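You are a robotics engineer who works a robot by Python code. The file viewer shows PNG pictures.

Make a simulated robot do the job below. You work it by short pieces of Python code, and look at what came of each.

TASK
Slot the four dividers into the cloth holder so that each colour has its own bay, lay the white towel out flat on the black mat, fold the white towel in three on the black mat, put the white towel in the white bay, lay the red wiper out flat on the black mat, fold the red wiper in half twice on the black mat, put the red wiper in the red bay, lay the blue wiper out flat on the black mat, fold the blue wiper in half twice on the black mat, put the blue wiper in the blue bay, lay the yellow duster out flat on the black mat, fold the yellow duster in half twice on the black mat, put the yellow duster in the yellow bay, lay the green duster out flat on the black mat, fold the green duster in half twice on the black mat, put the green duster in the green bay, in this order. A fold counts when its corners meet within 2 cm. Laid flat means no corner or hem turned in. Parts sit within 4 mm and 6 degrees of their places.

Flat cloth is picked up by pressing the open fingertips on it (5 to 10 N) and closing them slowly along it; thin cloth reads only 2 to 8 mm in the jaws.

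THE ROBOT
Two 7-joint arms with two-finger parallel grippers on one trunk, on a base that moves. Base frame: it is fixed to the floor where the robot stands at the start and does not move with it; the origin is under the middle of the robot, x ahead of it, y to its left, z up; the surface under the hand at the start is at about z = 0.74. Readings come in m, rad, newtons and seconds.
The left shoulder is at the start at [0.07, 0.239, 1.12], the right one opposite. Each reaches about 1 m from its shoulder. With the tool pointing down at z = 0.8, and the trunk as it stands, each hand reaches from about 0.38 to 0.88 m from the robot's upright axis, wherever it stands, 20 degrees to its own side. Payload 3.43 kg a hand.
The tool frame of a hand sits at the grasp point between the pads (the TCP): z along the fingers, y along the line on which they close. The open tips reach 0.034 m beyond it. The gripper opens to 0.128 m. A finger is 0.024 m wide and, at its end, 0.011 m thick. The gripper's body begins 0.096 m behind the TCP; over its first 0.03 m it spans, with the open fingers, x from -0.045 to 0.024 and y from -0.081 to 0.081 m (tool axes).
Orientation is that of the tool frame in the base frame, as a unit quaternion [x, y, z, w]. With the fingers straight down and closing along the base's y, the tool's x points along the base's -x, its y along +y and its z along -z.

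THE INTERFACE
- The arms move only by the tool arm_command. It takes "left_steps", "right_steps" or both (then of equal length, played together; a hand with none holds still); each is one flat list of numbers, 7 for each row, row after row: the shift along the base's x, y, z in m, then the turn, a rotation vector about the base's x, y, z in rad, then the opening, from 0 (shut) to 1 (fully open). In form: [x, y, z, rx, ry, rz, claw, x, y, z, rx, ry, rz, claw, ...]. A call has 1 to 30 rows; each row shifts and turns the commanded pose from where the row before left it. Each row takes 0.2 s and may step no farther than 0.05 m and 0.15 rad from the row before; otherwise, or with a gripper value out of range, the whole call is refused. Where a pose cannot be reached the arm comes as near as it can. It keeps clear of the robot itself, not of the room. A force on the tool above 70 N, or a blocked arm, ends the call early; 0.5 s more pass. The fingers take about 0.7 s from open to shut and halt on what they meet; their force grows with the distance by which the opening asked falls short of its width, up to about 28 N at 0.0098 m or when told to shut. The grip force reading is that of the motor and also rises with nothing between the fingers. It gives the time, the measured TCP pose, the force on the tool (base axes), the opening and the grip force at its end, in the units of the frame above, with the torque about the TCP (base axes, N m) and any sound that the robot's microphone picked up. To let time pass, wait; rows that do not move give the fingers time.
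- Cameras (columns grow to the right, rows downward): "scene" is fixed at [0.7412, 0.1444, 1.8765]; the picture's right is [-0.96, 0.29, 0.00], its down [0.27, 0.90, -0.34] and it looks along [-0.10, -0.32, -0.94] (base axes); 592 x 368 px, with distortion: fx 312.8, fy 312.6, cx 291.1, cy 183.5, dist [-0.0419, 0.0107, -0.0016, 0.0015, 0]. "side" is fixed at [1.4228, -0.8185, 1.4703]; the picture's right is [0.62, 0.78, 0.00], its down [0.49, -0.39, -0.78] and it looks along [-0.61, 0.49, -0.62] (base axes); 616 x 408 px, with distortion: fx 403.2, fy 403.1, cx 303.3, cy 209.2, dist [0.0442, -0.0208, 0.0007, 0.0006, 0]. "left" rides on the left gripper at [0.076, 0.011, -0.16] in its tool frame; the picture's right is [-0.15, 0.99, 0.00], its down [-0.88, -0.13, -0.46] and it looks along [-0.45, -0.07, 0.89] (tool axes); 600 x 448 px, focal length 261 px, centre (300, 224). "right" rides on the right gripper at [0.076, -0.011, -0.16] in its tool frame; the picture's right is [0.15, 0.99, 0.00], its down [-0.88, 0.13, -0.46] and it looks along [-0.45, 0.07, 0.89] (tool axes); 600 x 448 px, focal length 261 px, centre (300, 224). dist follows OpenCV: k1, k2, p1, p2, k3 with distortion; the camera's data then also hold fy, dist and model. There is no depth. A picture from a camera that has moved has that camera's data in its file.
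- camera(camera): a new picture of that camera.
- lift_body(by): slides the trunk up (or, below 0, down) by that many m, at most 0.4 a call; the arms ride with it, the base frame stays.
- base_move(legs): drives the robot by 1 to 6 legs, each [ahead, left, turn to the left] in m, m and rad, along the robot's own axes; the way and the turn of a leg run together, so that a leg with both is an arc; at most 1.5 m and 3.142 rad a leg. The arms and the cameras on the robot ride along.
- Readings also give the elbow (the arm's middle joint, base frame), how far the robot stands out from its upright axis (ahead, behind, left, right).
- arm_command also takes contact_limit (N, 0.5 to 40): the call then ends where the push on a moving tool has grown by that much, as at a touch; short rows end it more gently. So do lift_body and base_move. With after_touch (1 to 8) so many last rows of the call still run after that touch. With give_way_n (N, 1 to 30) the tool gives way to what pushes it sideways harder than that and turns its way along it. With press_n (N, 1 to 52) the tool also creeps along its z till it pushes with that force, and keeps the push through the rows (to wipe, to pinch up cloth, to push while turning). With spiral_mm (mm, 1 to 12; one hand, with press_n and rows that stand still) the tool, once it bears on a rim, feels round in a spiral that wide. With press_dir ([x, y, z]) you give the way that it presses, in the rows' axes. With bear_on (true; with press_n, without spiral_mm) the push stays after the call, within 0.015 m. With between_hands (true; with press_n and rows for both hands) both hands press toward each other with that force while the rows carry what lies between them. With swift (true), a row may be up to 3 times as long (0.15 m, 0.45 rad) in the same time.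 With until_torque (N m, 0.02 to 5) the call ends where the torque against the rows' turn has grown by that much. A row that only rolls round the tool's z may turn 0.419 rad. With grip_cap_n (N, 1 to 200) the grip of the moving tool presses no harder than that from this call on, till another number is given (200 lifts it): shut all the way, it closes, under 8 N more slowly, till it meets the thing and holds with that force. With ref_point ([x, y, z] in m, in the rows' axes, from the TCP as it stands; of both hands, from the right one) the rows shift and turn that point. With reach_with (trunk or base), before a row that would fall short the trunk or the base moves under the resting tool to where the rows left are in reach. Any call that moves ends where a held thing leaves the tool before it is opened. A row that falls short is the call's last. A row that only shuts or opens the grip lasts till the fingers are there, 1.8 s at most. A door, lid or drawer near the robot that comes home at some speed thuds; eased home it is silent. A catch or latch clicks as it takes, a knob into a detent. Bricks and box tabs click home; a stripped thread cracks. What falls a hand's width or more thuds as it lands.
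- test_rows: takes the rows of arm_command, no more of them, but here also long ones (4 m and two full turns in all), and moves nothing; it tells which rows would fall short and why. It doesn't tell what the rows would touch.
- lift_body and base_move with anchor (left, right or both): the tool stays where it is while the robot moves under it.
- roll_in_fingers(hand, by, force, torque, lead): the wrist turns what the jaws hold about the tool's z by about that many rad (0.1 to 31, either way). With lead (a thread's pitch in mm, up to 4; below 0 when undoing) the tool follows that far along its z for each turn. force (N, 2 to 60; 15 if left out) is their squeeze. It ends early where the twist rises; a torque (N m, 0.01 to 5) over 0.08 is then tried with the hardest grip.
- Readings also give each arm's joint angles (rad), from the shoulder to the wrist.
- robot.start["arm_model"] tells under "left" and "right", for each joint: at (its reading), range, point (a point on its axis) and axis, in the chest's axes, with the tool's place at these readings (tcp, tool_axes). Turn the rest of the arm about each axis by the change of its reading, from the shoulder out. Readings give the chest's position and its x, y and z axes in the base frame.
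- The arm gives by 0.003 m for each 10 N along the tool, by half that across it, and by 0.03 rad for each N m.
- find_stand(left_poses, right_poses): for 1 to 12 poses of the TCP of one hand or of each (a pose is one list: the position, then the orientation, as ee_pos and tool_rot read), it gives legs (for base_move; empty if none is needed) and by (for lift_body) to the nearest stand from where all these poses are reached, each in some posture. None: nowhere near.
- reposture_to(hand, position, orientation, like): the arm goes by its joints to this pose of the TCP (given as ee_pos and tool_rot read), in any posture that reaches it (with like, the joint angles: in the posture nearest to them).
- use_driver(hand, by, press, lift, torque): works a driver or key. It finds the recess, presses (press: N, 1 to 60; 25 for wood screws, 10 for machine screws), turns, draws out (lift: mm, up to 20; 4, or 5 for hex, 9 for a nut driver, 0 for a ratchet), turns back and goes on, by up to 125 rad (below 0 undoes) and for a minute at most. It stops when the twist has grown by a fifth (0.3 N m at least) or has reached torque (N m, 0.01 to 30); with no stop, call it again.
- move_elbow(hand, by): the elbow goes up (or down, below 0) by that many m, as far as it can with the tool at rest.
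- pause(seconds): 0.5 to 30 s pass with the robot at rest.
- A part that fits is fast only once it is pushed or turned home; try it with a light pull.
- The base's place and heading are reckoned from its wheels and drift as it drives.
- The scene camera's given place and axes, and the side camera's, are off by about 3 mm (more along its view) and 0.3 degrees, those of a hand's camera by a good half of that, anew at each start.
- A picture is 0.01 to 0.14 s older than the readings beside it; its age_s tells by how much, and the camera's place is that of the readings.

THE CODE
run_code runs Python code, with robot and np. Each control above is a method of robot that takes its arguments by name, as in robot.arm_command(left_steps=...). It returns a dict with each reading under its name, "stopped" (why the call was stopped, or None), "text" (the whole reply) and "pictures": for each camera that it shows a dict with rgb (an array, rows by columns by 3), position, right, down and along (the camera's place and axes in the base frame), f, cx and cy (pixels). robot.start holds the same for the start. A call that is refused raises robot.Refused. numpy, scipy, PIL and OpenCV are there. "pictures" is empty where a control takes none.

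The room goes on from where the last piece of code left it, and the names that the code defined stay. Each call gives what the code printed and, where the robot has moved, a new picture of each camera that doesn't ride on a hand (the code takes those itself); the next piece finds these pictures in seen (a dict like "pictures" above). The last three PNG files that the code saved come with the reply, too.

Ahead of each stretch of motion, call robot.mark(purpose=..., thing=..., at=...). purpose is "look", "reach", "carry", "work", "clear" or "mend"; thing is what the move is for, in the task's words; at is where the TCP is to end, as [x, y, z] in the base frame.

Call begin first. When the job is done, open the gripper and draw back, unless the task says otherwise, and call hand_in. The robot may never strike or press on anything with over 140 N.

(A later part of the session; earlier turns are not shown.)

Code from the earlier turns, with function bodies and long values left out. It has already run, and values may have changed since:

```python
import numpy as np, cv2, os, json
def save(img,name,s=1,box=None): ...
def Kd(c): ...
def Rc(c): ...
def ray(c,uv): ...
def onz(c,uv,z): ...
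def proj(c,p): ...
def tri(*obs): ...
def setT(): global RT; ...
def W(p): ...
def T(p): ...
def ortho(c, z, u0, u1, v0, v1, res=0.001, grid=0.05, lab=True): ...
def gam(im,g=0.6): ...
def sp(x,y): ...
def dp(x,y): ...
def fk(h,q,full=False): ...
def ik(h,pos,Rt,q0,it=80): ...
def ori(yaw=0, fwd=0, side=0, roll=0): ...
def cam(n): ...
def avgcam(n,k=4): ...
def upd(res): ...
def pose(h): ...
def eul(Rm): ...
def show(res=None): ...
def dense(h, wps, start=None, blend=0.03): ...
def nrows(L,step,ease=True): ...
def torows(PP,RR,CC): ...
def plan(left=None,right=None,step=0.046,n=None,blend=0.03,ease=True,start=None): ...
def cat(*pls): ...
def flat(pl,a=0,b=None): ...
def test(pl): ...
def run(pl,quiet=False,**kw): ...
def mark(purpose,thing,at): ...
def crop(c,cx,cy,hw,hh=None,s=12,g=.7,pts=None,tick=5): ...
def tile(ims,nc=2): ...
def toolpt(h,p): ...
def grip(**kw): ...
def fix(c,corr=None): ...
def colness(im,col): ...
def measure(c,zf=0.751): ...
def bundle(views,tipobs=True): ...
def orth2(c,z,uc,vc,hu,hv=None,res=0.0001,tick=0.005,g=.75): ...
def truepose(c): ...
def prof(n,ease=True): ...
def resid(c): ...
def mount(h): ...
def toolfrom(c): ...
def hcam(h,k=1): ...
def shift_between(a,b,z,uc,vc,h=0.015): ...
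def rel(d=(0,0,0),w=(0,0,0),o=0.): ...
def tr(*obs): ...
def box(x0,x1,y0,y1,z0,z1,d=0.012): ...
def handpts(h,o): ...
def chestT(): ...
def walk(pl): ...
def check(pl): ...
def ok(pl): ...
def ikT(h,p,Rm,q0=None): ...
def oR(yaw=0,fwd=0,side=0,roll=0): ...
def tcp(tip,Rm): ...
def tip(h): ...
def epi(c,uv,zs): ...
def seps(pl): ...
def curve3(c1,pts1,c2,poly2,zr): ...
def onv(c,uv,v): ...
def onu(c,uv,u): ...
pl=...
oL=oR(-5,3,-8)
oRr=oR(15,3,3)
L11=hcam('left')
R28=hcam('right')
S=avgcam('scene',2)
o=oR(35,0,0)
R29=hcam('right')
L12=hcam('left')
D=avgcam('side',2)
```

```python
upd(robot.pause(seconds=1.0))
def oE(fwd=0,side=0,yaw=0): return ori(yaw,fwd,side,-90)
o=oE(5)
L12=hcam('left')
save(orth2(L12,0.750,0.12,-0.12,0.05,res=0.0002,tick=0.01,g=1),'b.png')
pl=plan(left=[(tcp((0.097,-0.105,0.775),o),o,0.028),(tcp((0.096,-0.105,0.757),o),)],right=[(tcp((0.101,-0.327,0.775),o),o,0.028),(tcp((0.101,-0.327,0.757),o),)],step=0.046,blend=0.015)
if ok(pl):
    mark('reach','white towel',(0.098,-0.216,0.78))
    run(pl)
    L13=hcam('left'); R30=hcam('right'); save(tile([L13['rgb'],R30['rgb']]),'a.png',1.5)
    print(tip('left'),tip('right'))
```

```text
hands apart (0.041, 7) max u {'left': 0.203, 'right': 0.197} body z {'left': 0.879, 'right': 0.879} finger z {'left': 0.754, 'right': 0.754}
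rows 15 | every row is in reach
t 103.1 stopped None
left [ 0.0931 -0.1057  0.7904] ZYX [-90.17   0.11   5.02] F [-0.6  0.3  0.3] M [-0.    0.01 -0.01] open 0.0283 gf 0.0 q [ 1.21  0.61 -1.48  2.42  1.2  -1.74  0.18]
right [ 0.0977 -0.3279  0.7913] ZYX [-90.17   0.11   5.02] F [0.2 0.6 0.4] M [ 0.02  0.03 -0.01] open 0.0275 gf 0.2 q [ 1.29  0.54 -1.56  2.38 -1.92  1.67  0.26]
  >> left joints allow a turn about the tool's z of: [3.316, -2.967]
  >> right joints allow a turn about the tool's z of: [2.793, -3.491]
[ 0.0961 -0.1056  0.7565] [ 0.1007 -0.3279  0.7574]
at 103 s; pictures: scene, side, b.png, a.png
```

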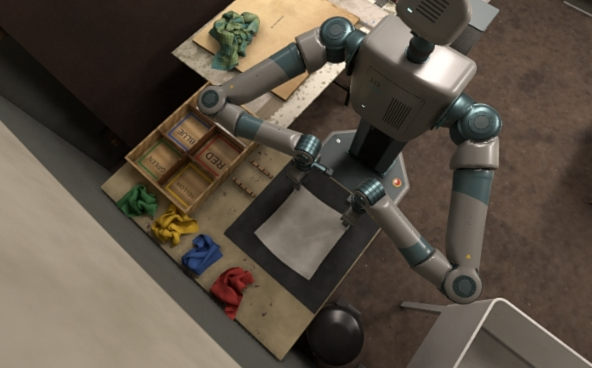

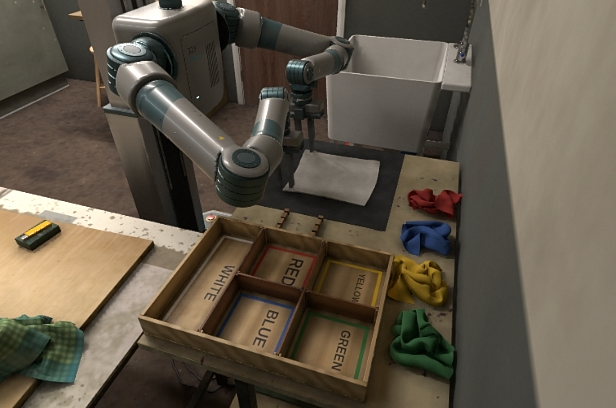

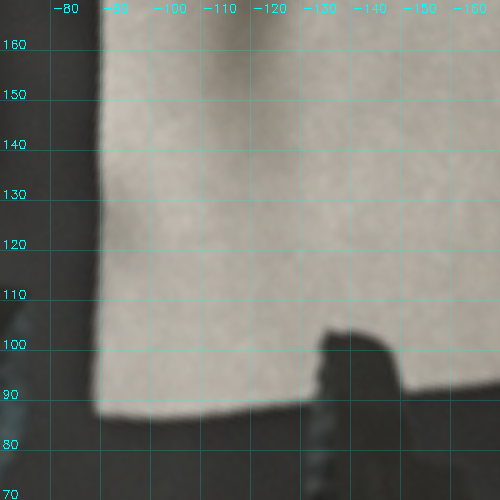

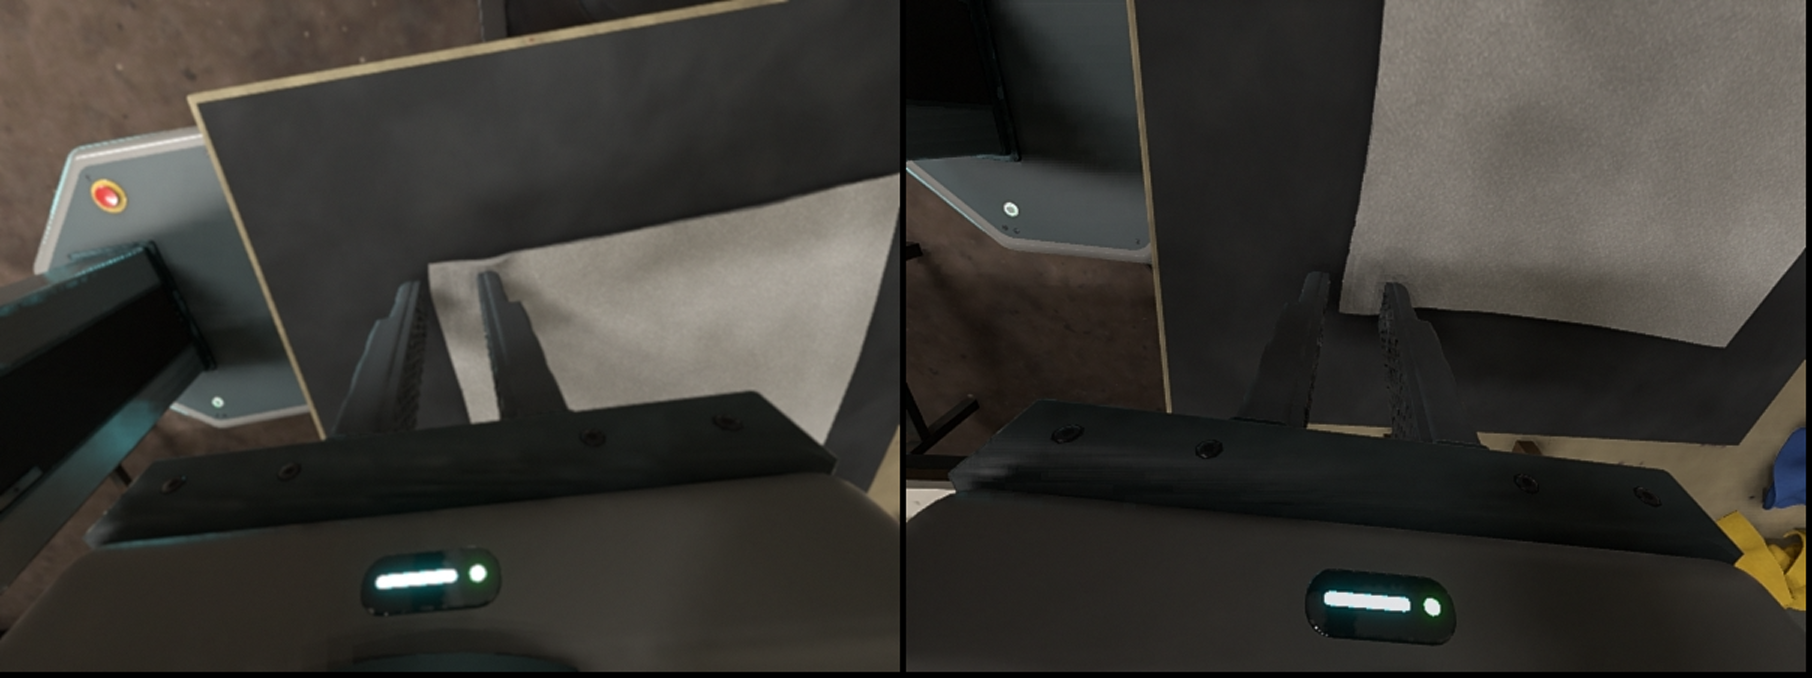

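```python
def pinch_rows(w,dirv,n=5,pre=2):
    # closes from w; the finger on the side dirv stays in place
    dirv=np.array(dirv,float); rows=[rel(o=w)]*pre; os_=np.linspace(w,0.004,n+1)
    for i in range(n): rows.append(rel(dirv*(os_[i]-os_[i+1])/2,o=os_[i+1]))
    return rows+[rel(o=0),rel(o=0)]
run({'left':[rel((0,0,-0.0095),o=0.028)],'right':[rel((0,0,-0.0105),o=0.028)]},quiet=True)
mark('work','white towel',(0.11,-0.216,0.78))
run({'left':pinch_rows(0.028,(1,0,0)),'right':pinch_rows(0.028,(1,0,0))},press_n=6)
L14=hcam('left'); R31=hcam('right'); save(tile([crop(L14,300,190,60,s=7,tick=10,g=.8),crop(R31,300,190,60,s=7,tick=10,g=.8)]),'a.png')
print(tip('left'),tip('right'))
```

```text
t 106.1 stopped None
left [ 0.1028 -0.1054  0.7816] ZYX [-90.43  -0.1    4.62] F [-7.8  0.8  8. ] M [-0.04  0.19 -0.03] open 0.0055 gf 21.1 q [ 1.2   0.61 -1.48  2.38  1.18 -1.71  0.13]
right [ 0.1103 -0.33    0.7833] ZYX [-90.18  -0.19   5.19] F [ 0.1 -6.  14.2] M [-0.15 -0.07  0.05] open 0.0027 gf 27.9 q [ 1.28  0.55 -1.57  2.34 -1.94  1.66  0.22]
  >> left joints allow a turn about the tool's z of: [3.316, -2.967]
  >> right joints allow a turn about the tool's z of: [2.967, -3.665]
[ 0.1055 -0.1055  0.7477] [ 0.1134 -0.3302  0.7494]
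at 106 s; pictures: scene, side, a.png
```

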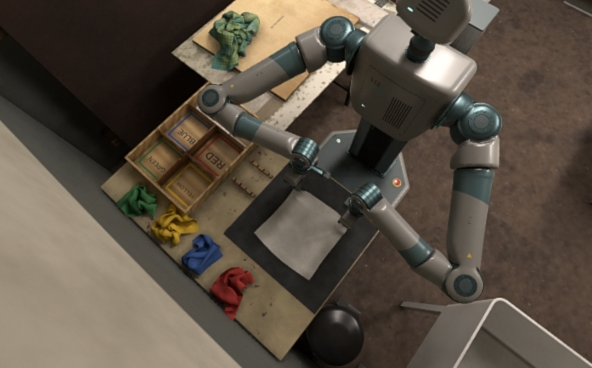

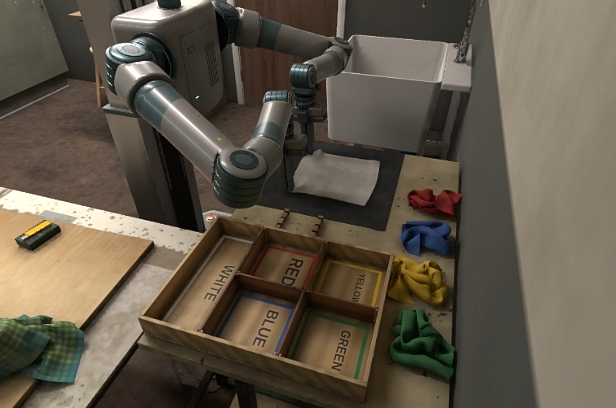

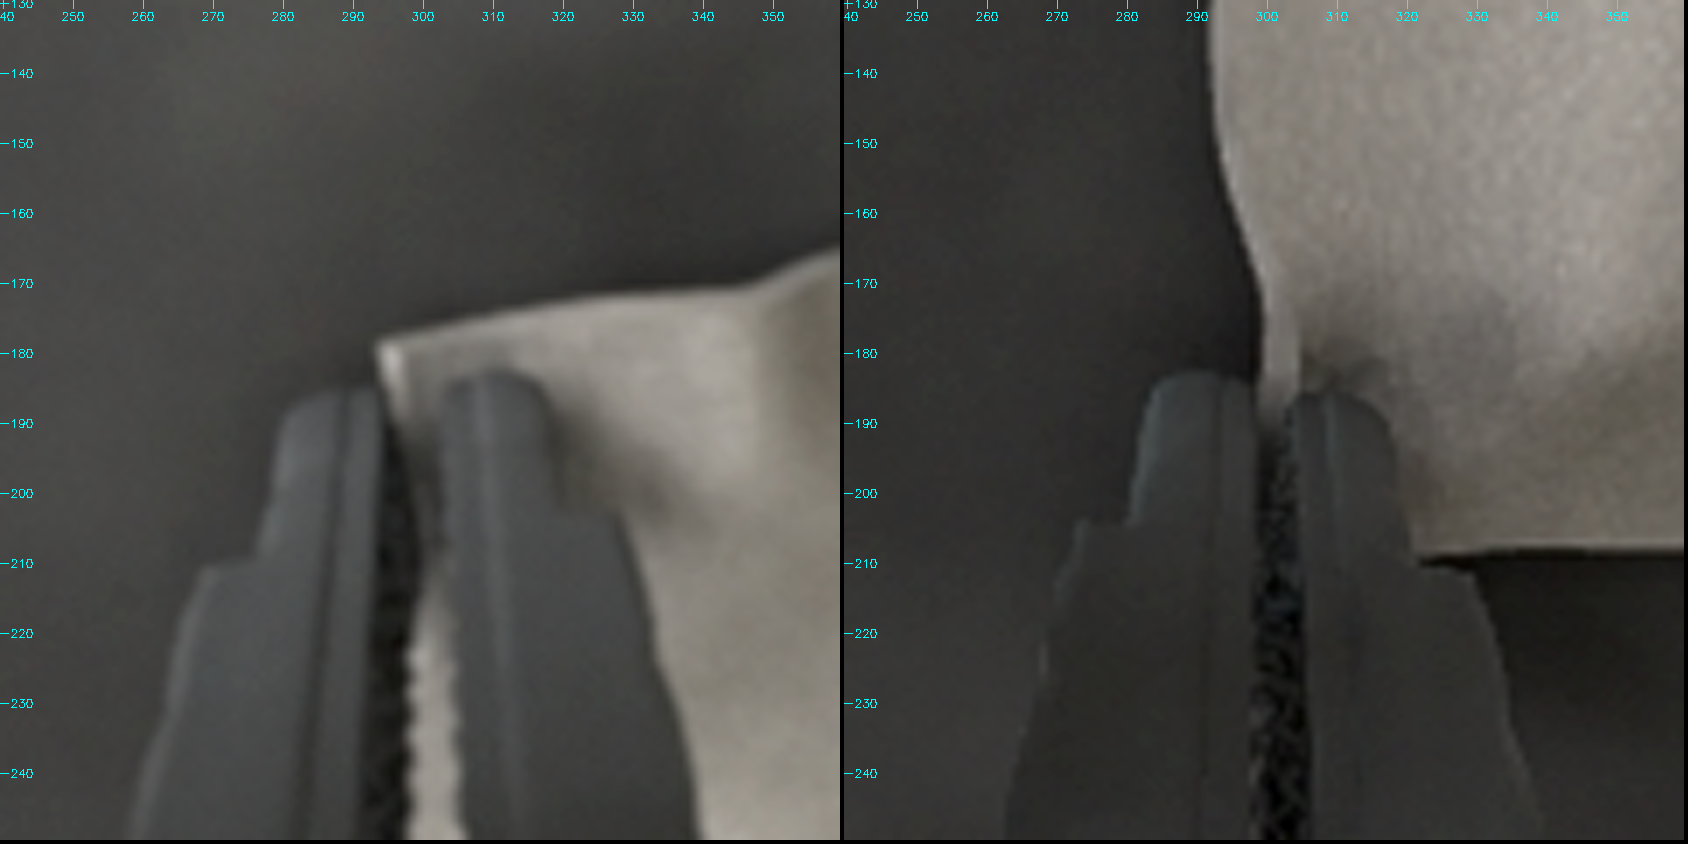

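```python
o=oE(0)
run(plan(left=[(tcp((0.112,-0.1055,0.775),o),o)],right=[(tcp((0.118,-0.329,0.775),o),o)],step=0.012))
L14=hcam('left'); R31=hcam('right'); D=cam('side')
save(tile([crop(L14,300,190,60,s=7,tick=10,g=.8),crop(R31,300,190,60,s=7,tick=10,g=.8),crop(D,320,170,45,s=9,tick=10,g=.8)]),'a.png')
```

```text
t 107.9 stopped None
left [ 0.1144 -0.106   0.8051] ZYX [-89.96   0.11   0.2 ] F [0.  0.9 0. ] M [-0.04 -0.02  0.03] open 0.0029 gf 13.0 q [ 1.25  0.61 -1.43  2.31  1.34 -1.72  0.09]
right [ 0.1187 -0.328   0.8033] ZYX [-90.22   0.31   0.09] F [-0.7 -0.4  0.3] M [-0.03 -0.01  0.03] open 0.0027 gf 28.0 q [ 1.31  0.55 -1.51  2.28 -1.79  1.65  0.16]
  >> left joints allow a turn about the tool's z of: [3.142, -2.967]
  >> right joints allow a turn about the tool's z of: [2.967, -3.142]
at 108 s; pictures: scene, side, a.png
```

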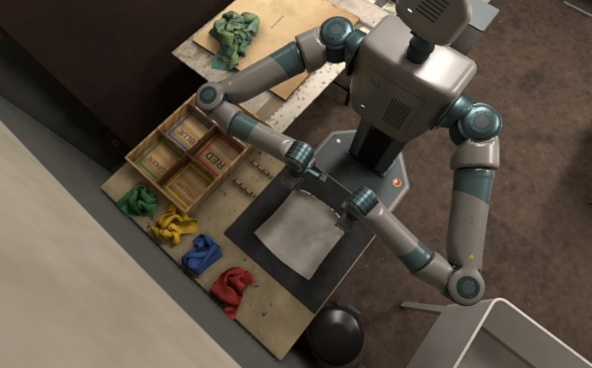

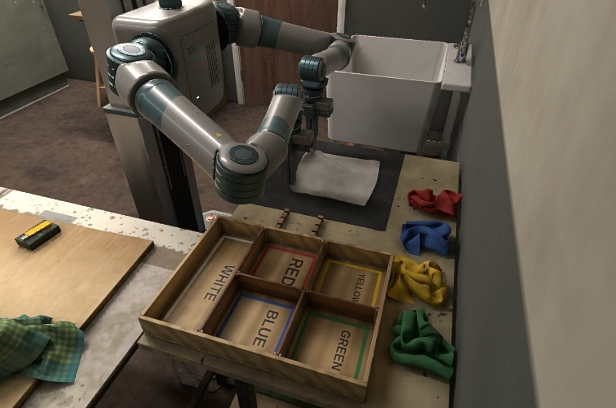

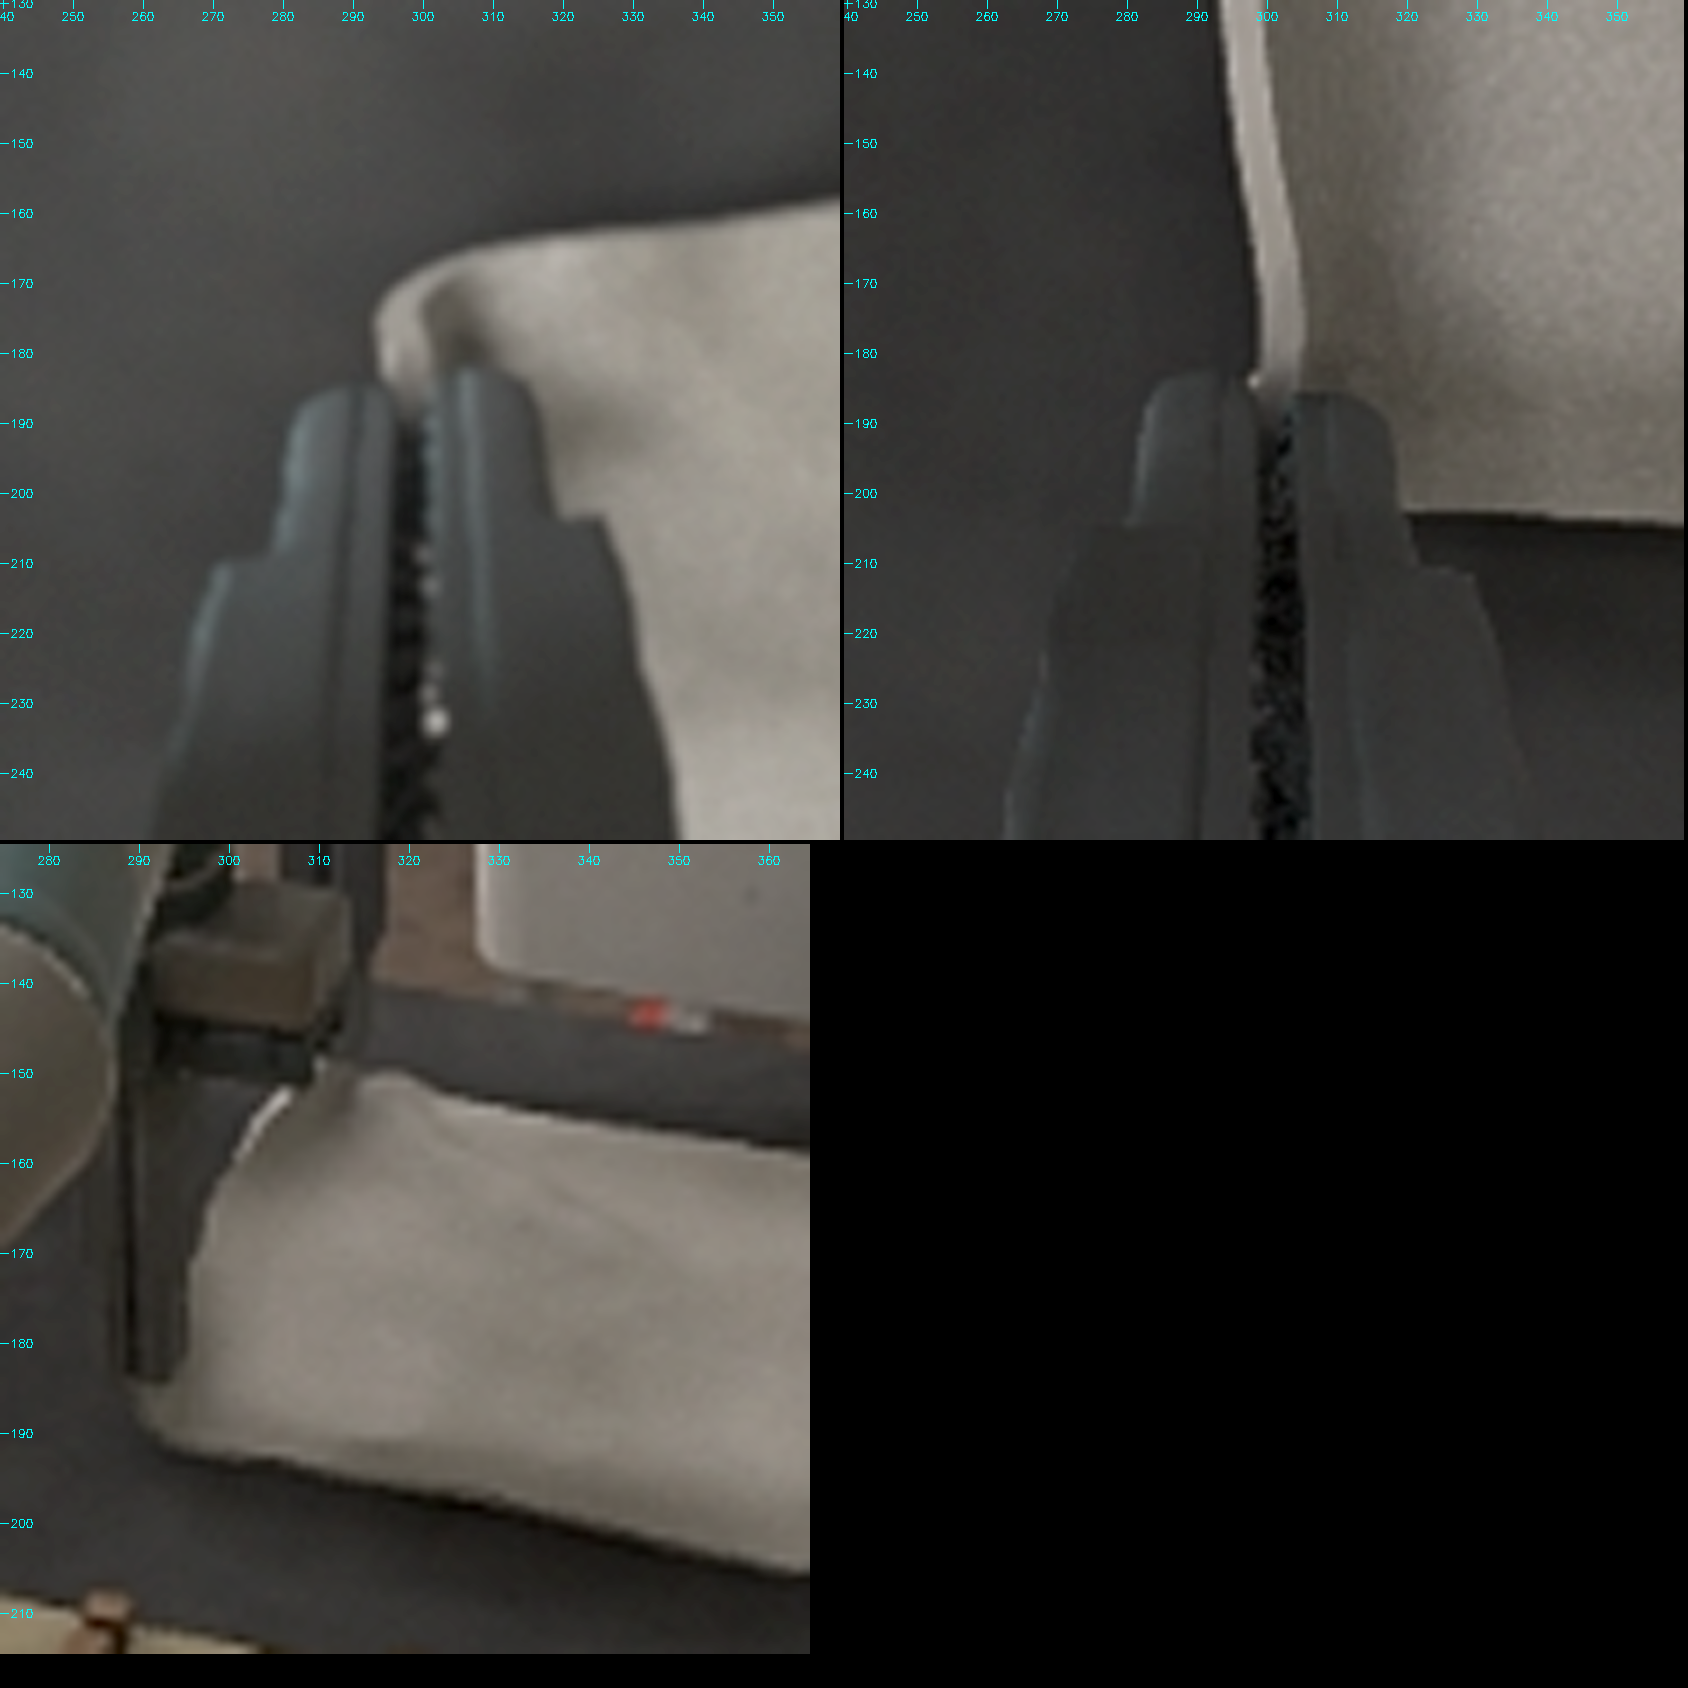

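```python
def arc(vl,vr,pts):
    return dict(left=[(tcp((u,vl,z),oE(f)),oE(f)) for u,z,f in pts],right=[(tcp((u,vr,z),oE(f)),oE(f)) for u,z,f in pts])
pl=plan(**arc(-0.1035,-0.3265,[(0.155,0.803,-12),(0.20,0.803,-26),(0.238,0.778,-37),(0.25,0.762,-40)]),step=0.024,blend=0.02)
print(seps(pl))
if ok(pl):
    mark('work','white towel',(0.27,-0.216,0.79))
    run(pl)
    print(tip('left'),tip('right'))
    L15=hcam('left'); R32=hcam('right'); D=cam('side'); S=cam('scene')
    save(tile([L15['rgb'],R32['rgb'],crop(D,340,175,55,40,s=5,tick=10,g=.8),orth2(S,0.75,0.26,-0.21,0.13,0.17,res=0.0006,tick=0.05,g=.9)]),'a.png',1.4)
```

```text
[0.222 0.222 0.222 0.223 0.223 0.223 0.223 0.223 0.223 0.223 0.223 0.223 0.223]
hands apart (0.068, 2) max u {'left': 0.482, 'right': 0.482} body z {'left': 0.808, 'right': 0.808} finger z {'left': 0.752, 'right': 0.752}
rows 12 | every row is in reach
t 111.0 stopped None
left [ 0.2721 -0.1037  0.7887] ZYX [-89.79   0.3  -39.54] F [-1.  -0.9 -0.6] M [-0.01 -0.04 -0.03] open 0.0029 gf 13.0 q [ 1.4   0.32 -1.66  1.12  1.98 -1.84 -0.73]
right [ 0.2699 -0.3244  0.7885] ZYX [-89.95   0.12 -40.02] F [-0.2  0.  -0.3] M [-0.01 -0.05 -0.01] open 0.0027 gf 28.7 q [ 1.4   0.28 -1.66  1.11 -1.13  1.83 -0.7 ]
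  >> left joints allow a turn about the tool's z of: [2.269, -4.014]
  >> right joints allow a turn about the tool's z of: [4.014, -2.269]
[ 0.2504 -0.1036  0.7625] [ 0.2481 -0.3243  0.7625]
at 111 s; pictures: scene, side, a.png
```

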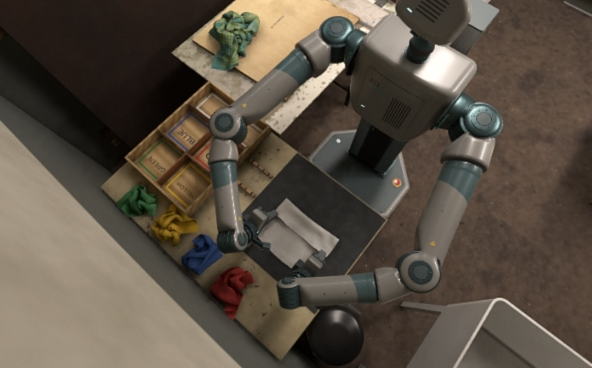

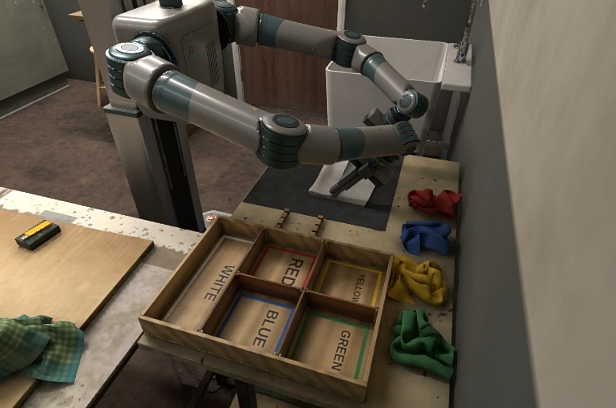

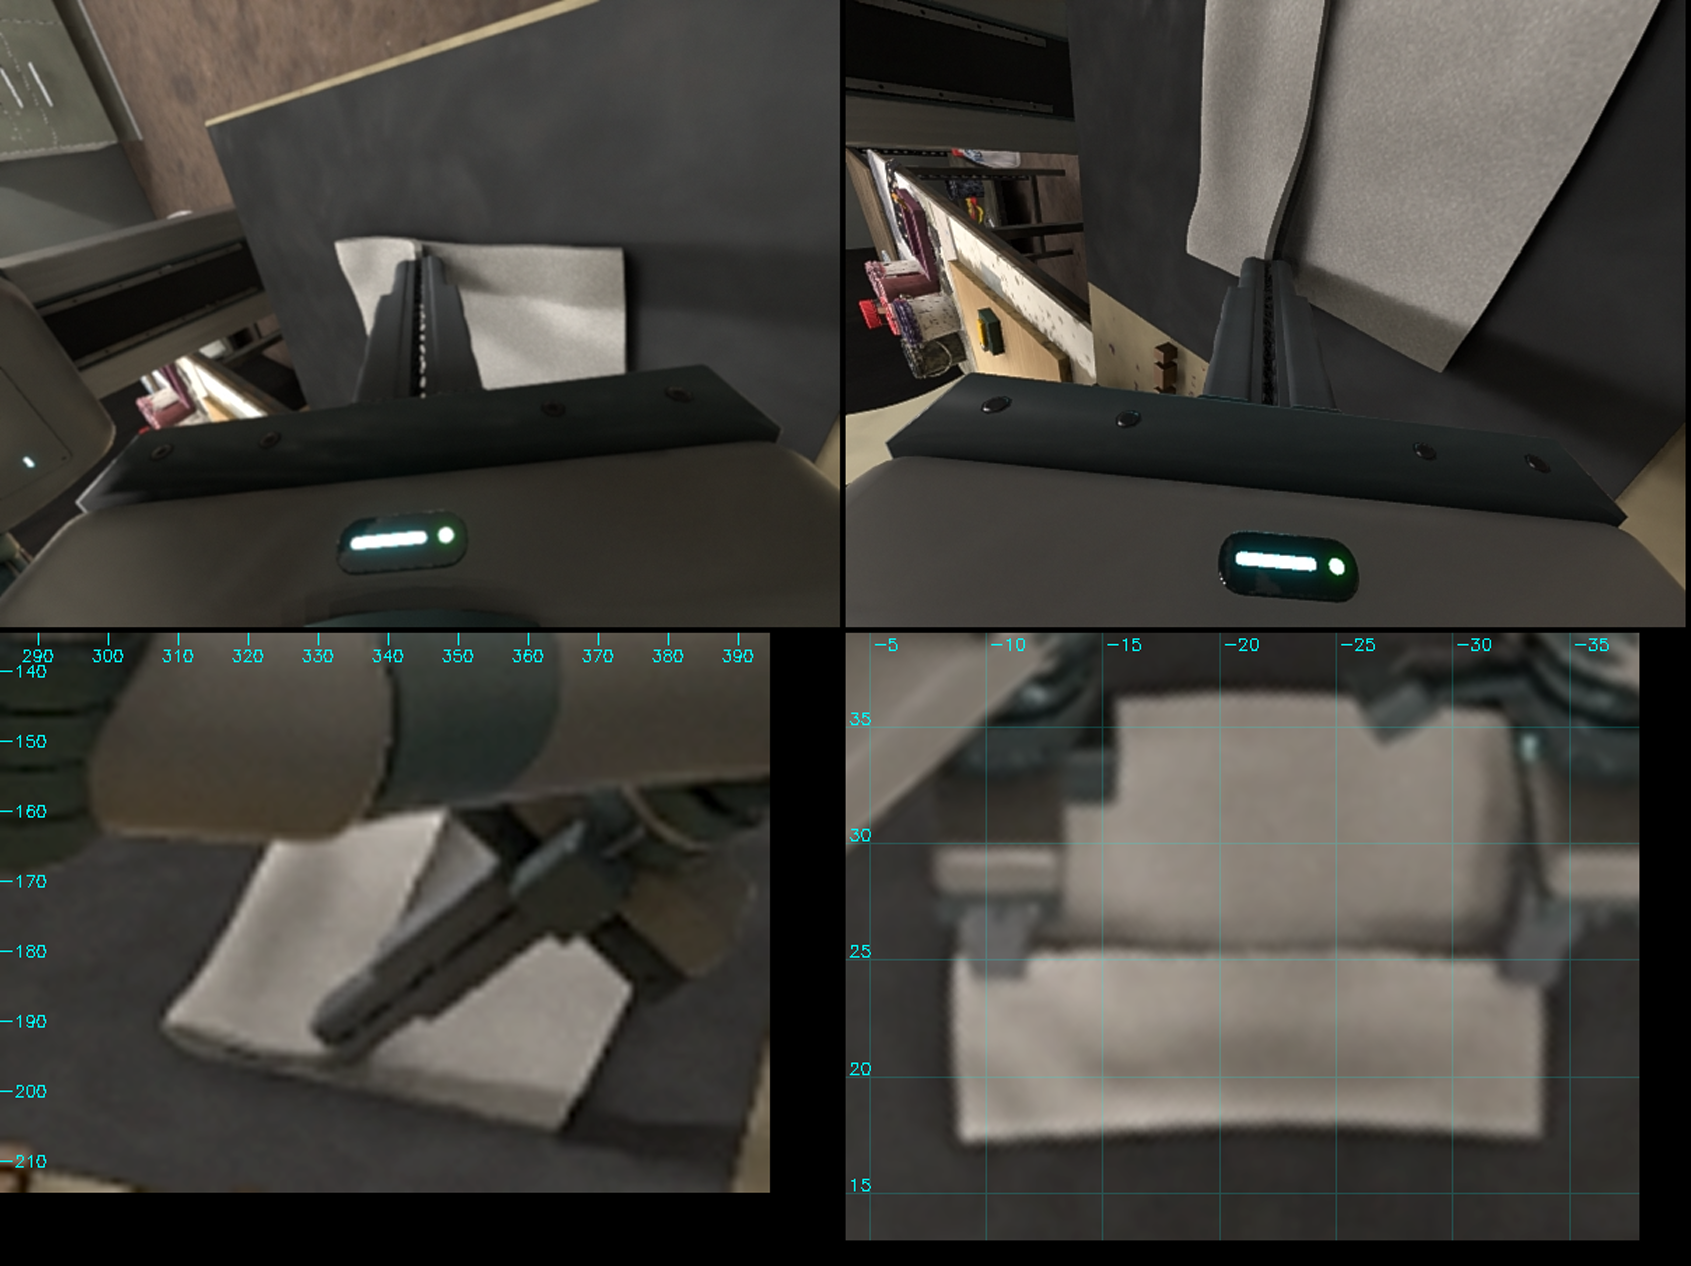

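```python
mark('clear','white towel',(0.30,-0.216,0.82))
run({h:[rel((0.0015,0,0.002),o=0.013)] for h in ('left','right')},quiet=True)
mark('reach','white towel',(0.348,-0.214,0.78))
o=oE(-5)
pl=plan(left=[(tcp((0.272,-0.103,0.783),oE(-38)),oE(-38),0.013),(tcp((0.335,-0.098,0.79),o),o,0.028),(tcp((0.346,-0.097,0.760),o),)],
        right=[(tcp((0.272,-0.326,0.783),oE(-38)),oE(-38),0.013),(tcp((0.335,-0.33,0.79),o),o,0.028),(tcp((0.345,-0.331,0.760),o),)],step=0.04,blend=0.015)
if ok(pl):
    run(pl)
    print(tip('left'),tip('right'))
    L16=hcam('left'); R33=hcam('right'); S=cam('scene')
    save(tile([orth2(L16,0.749,0.27,-0.12,0.12,0.07,res=0.0003,tick=0.01,g=.9),orth2(R33,0.749,0.27,-0.31,0.12,0.07,res=0.0003,tick=0.01,g=.9),orth2(S,0.75,0.26,-0.21,0.13,0.17,res=0.0004,tick=0.05,g=.9)],3)[:,:1900],'a.png')
    save(tile([L16['rgb'],R33['rgb']]),'b.png',1.5)
```

```text
hands apart (0.067, 0) max u {'left': 0.492, 'right': 0.492} body z {'left': 0.81, 'right': 0.81} finger z {'left': 0.749, 'right': 0.751}
rows 8 | every row is in reach
t 115.6 stopped None
left [ 0.349  -0.0958  0.7968] ZYX [-90.33   0.01  -5.75] F [ 0.2 -0.2 -0.4] M [ 0.01 -0.02 -0.02] open 0.028 gf 0.0 q [ 1.51  0.44 -1.68  1.43  1.61 -1.48 -0.6 ]
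right [ 0.3476 -0.3308  0.7942] ZYX [-89.81  -0.2   -5.23] F [-0.7  0.2 -0.9] M [0.03 0.01 0.06] open 0.0278 gf 0.1 q [ 1.56  0.39 -1.77  1.43 -1.48  1.41 -0.54]
  >> left joints allow a turn about the tool's z of: [2.269, -3.665]
  >> right joints allow a turn about the tool's z of: [3.491, -2.443]
[ 0.3456 -0.0958  0.763 ] [ 0.3445 -0.3309  0.7603]
at 116 s; pictures: scene, side, a.png, b.png
```

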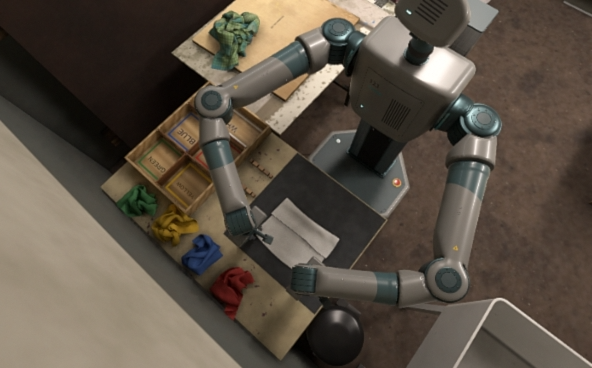

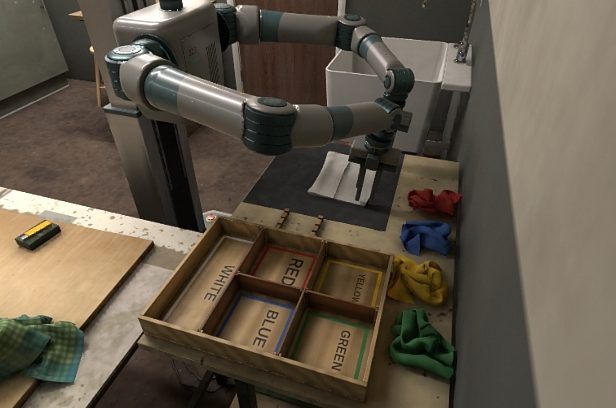

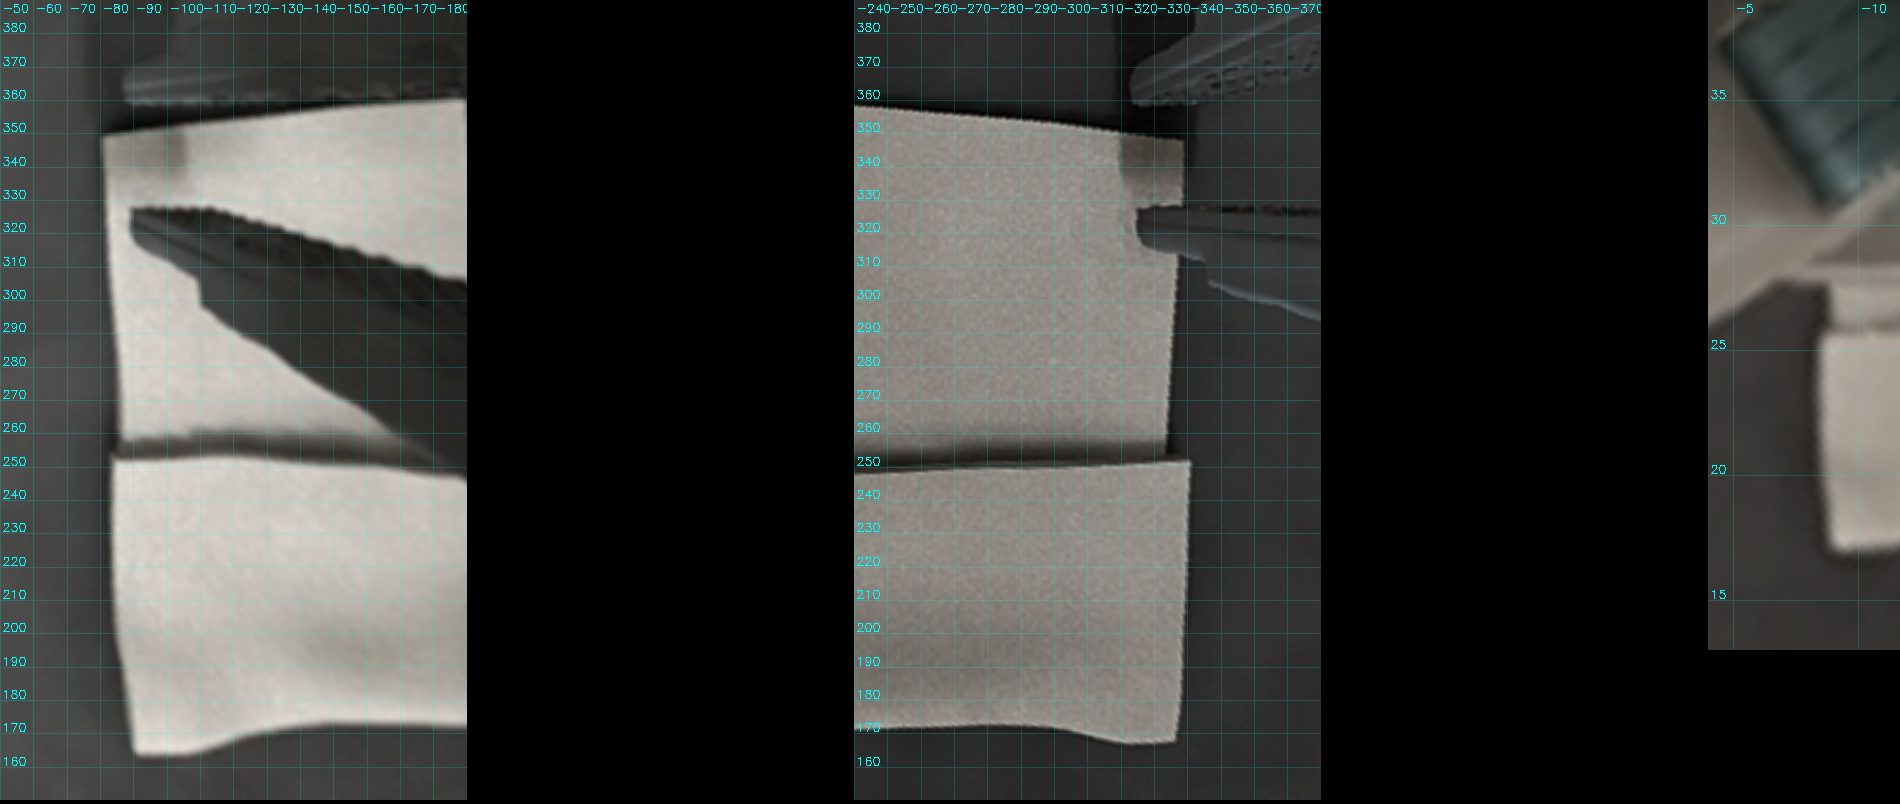

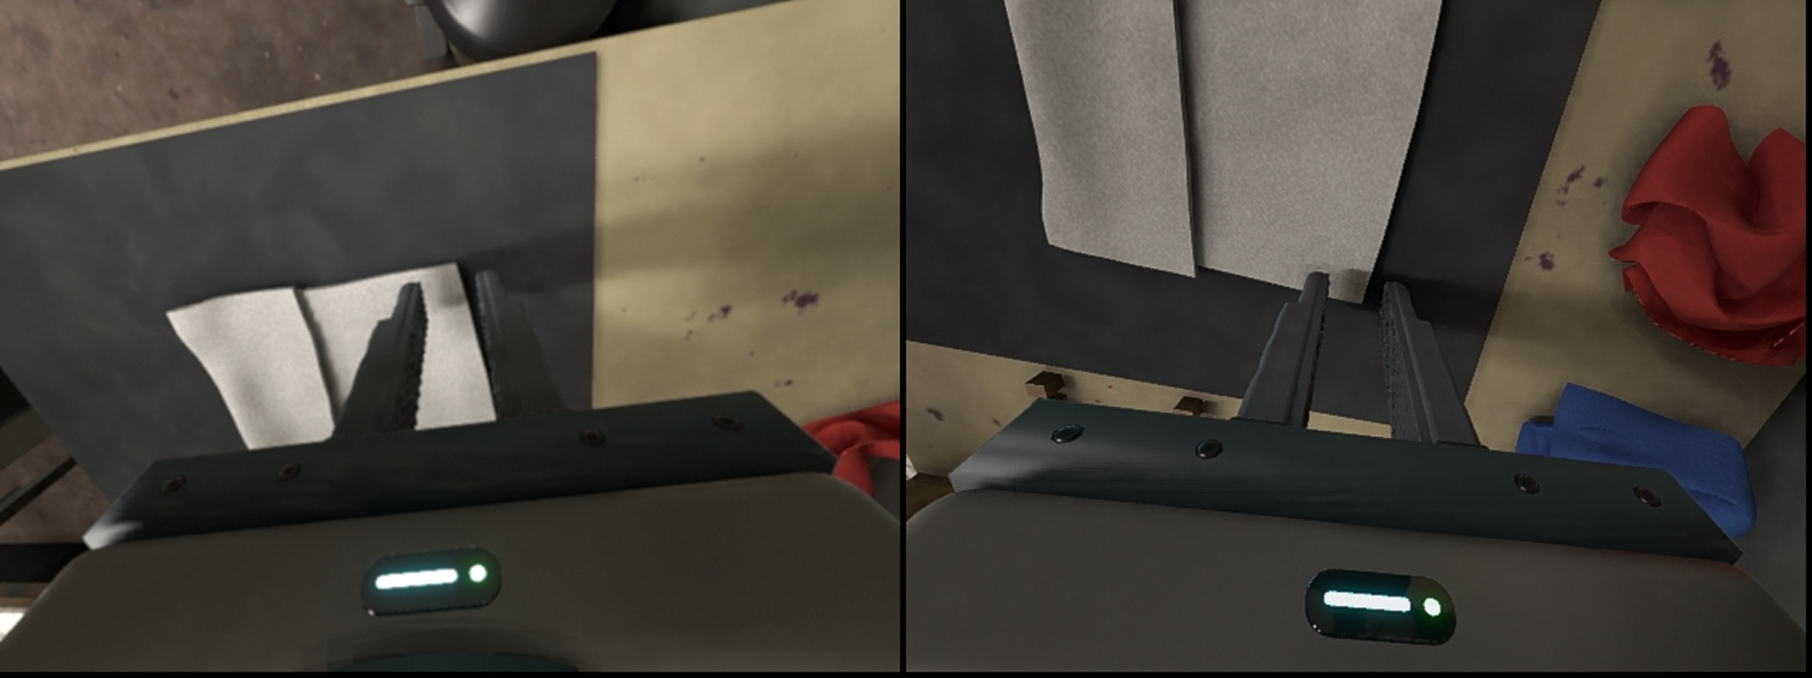

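```python
o=oE(-4)
run(plan(left=[(tcp((0.344,-0.0955,0.7475),o),o)],right=[(tcp((0.342,-0.3255,0.7475),o),o)],n=2),quiet=True)
mark('work','white towel',(0.16,-0.216,0.795))
run({'left':pinch_rows(0.028,(-1,0,0)),'right':pinch_rows(0.028,(-1,0,0))},press_n=6)
print(tip('left'),tip('right'))
o=oE(2)
run(plan(left=[(tcp((0.323,-0.0965,0.779),o),o)],right=[(tcp((0.322,-0.325,0.779),o),o)],step=0.013))
L17=hcam('left'); R34=hcam('right'); D=cam('side')
save(tile([crop(L17,300,190,60,s=7,tick=10,g=.8),crop(R34,300,190,60,s=7,tick=10,g=.8),crop(D,350,175,45,s=9,tick=10,g=.8)]),'a.png')
print(tip('left'),tip('right'))
```

```text
t 123.1 stopped None
left [ 0.3339 -0.0952  0.7808] ZYX [-89.49  -0.39  -3.17] F [ 4.5 -1.4  5.6] M [-0.02 -0.07  0.01] open 0.0076 gf 10.1 q [ 1.47  0.47 -1.69  1.52  1.54 -1.42 -0.52]
right [ 0.3338 -0.3281  0.7844] ZYX [-90.01  -0.07  -4.  ] F [ 1.1 -2.9  6.4] M [-0.05 -0.    0.05] open 0.0035 gf 27.9 q [ 1.54  0.4  -1.78  1.49 -1.52  1.37 -0.48]
  >> left joints allow a turn about the tool's z of: [2.443, -3.491]
  >> right joints allow a turn about the tool's z of: [3.491, -2.443]
[ 0.332  -0.0955  0.7469] [ 0.3314 -0.3282  0.7505]
t 124.5 stopped None
left [ 0.3212 -0.0978  0.8091] ZYX [-90.12   0.1    1.64] F [ 0.5 -1.1 -0.9] M [0.02 0.03 0.02] open 0.0027 gf 28.0 q [ 1.51  0.51 -1.68  1.67  1.47 -1.43 -0.42]
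right [ 0.3201 -0.3229  0.8119] ZYX [-90.27   0.17   1.99] F [0.1 0.7 0.2] M [ 0.02 -0.01  0.02] open 0.0029 gf 28.1 q [ 1.58  0.44 -1.78  1.66 -1.61  1.35 -0.34]
  >> left joints allow a turn about the tool's z of: [2.443, -3.491]
  >> right joints allow a turn about the tool's z of: [3.316, -2.618]
[ 0.3222 -0.0977  0.7751] [ 0.3213 -0.3228  0.7779]
at 125 s; pictures: scene, side, a.png
```

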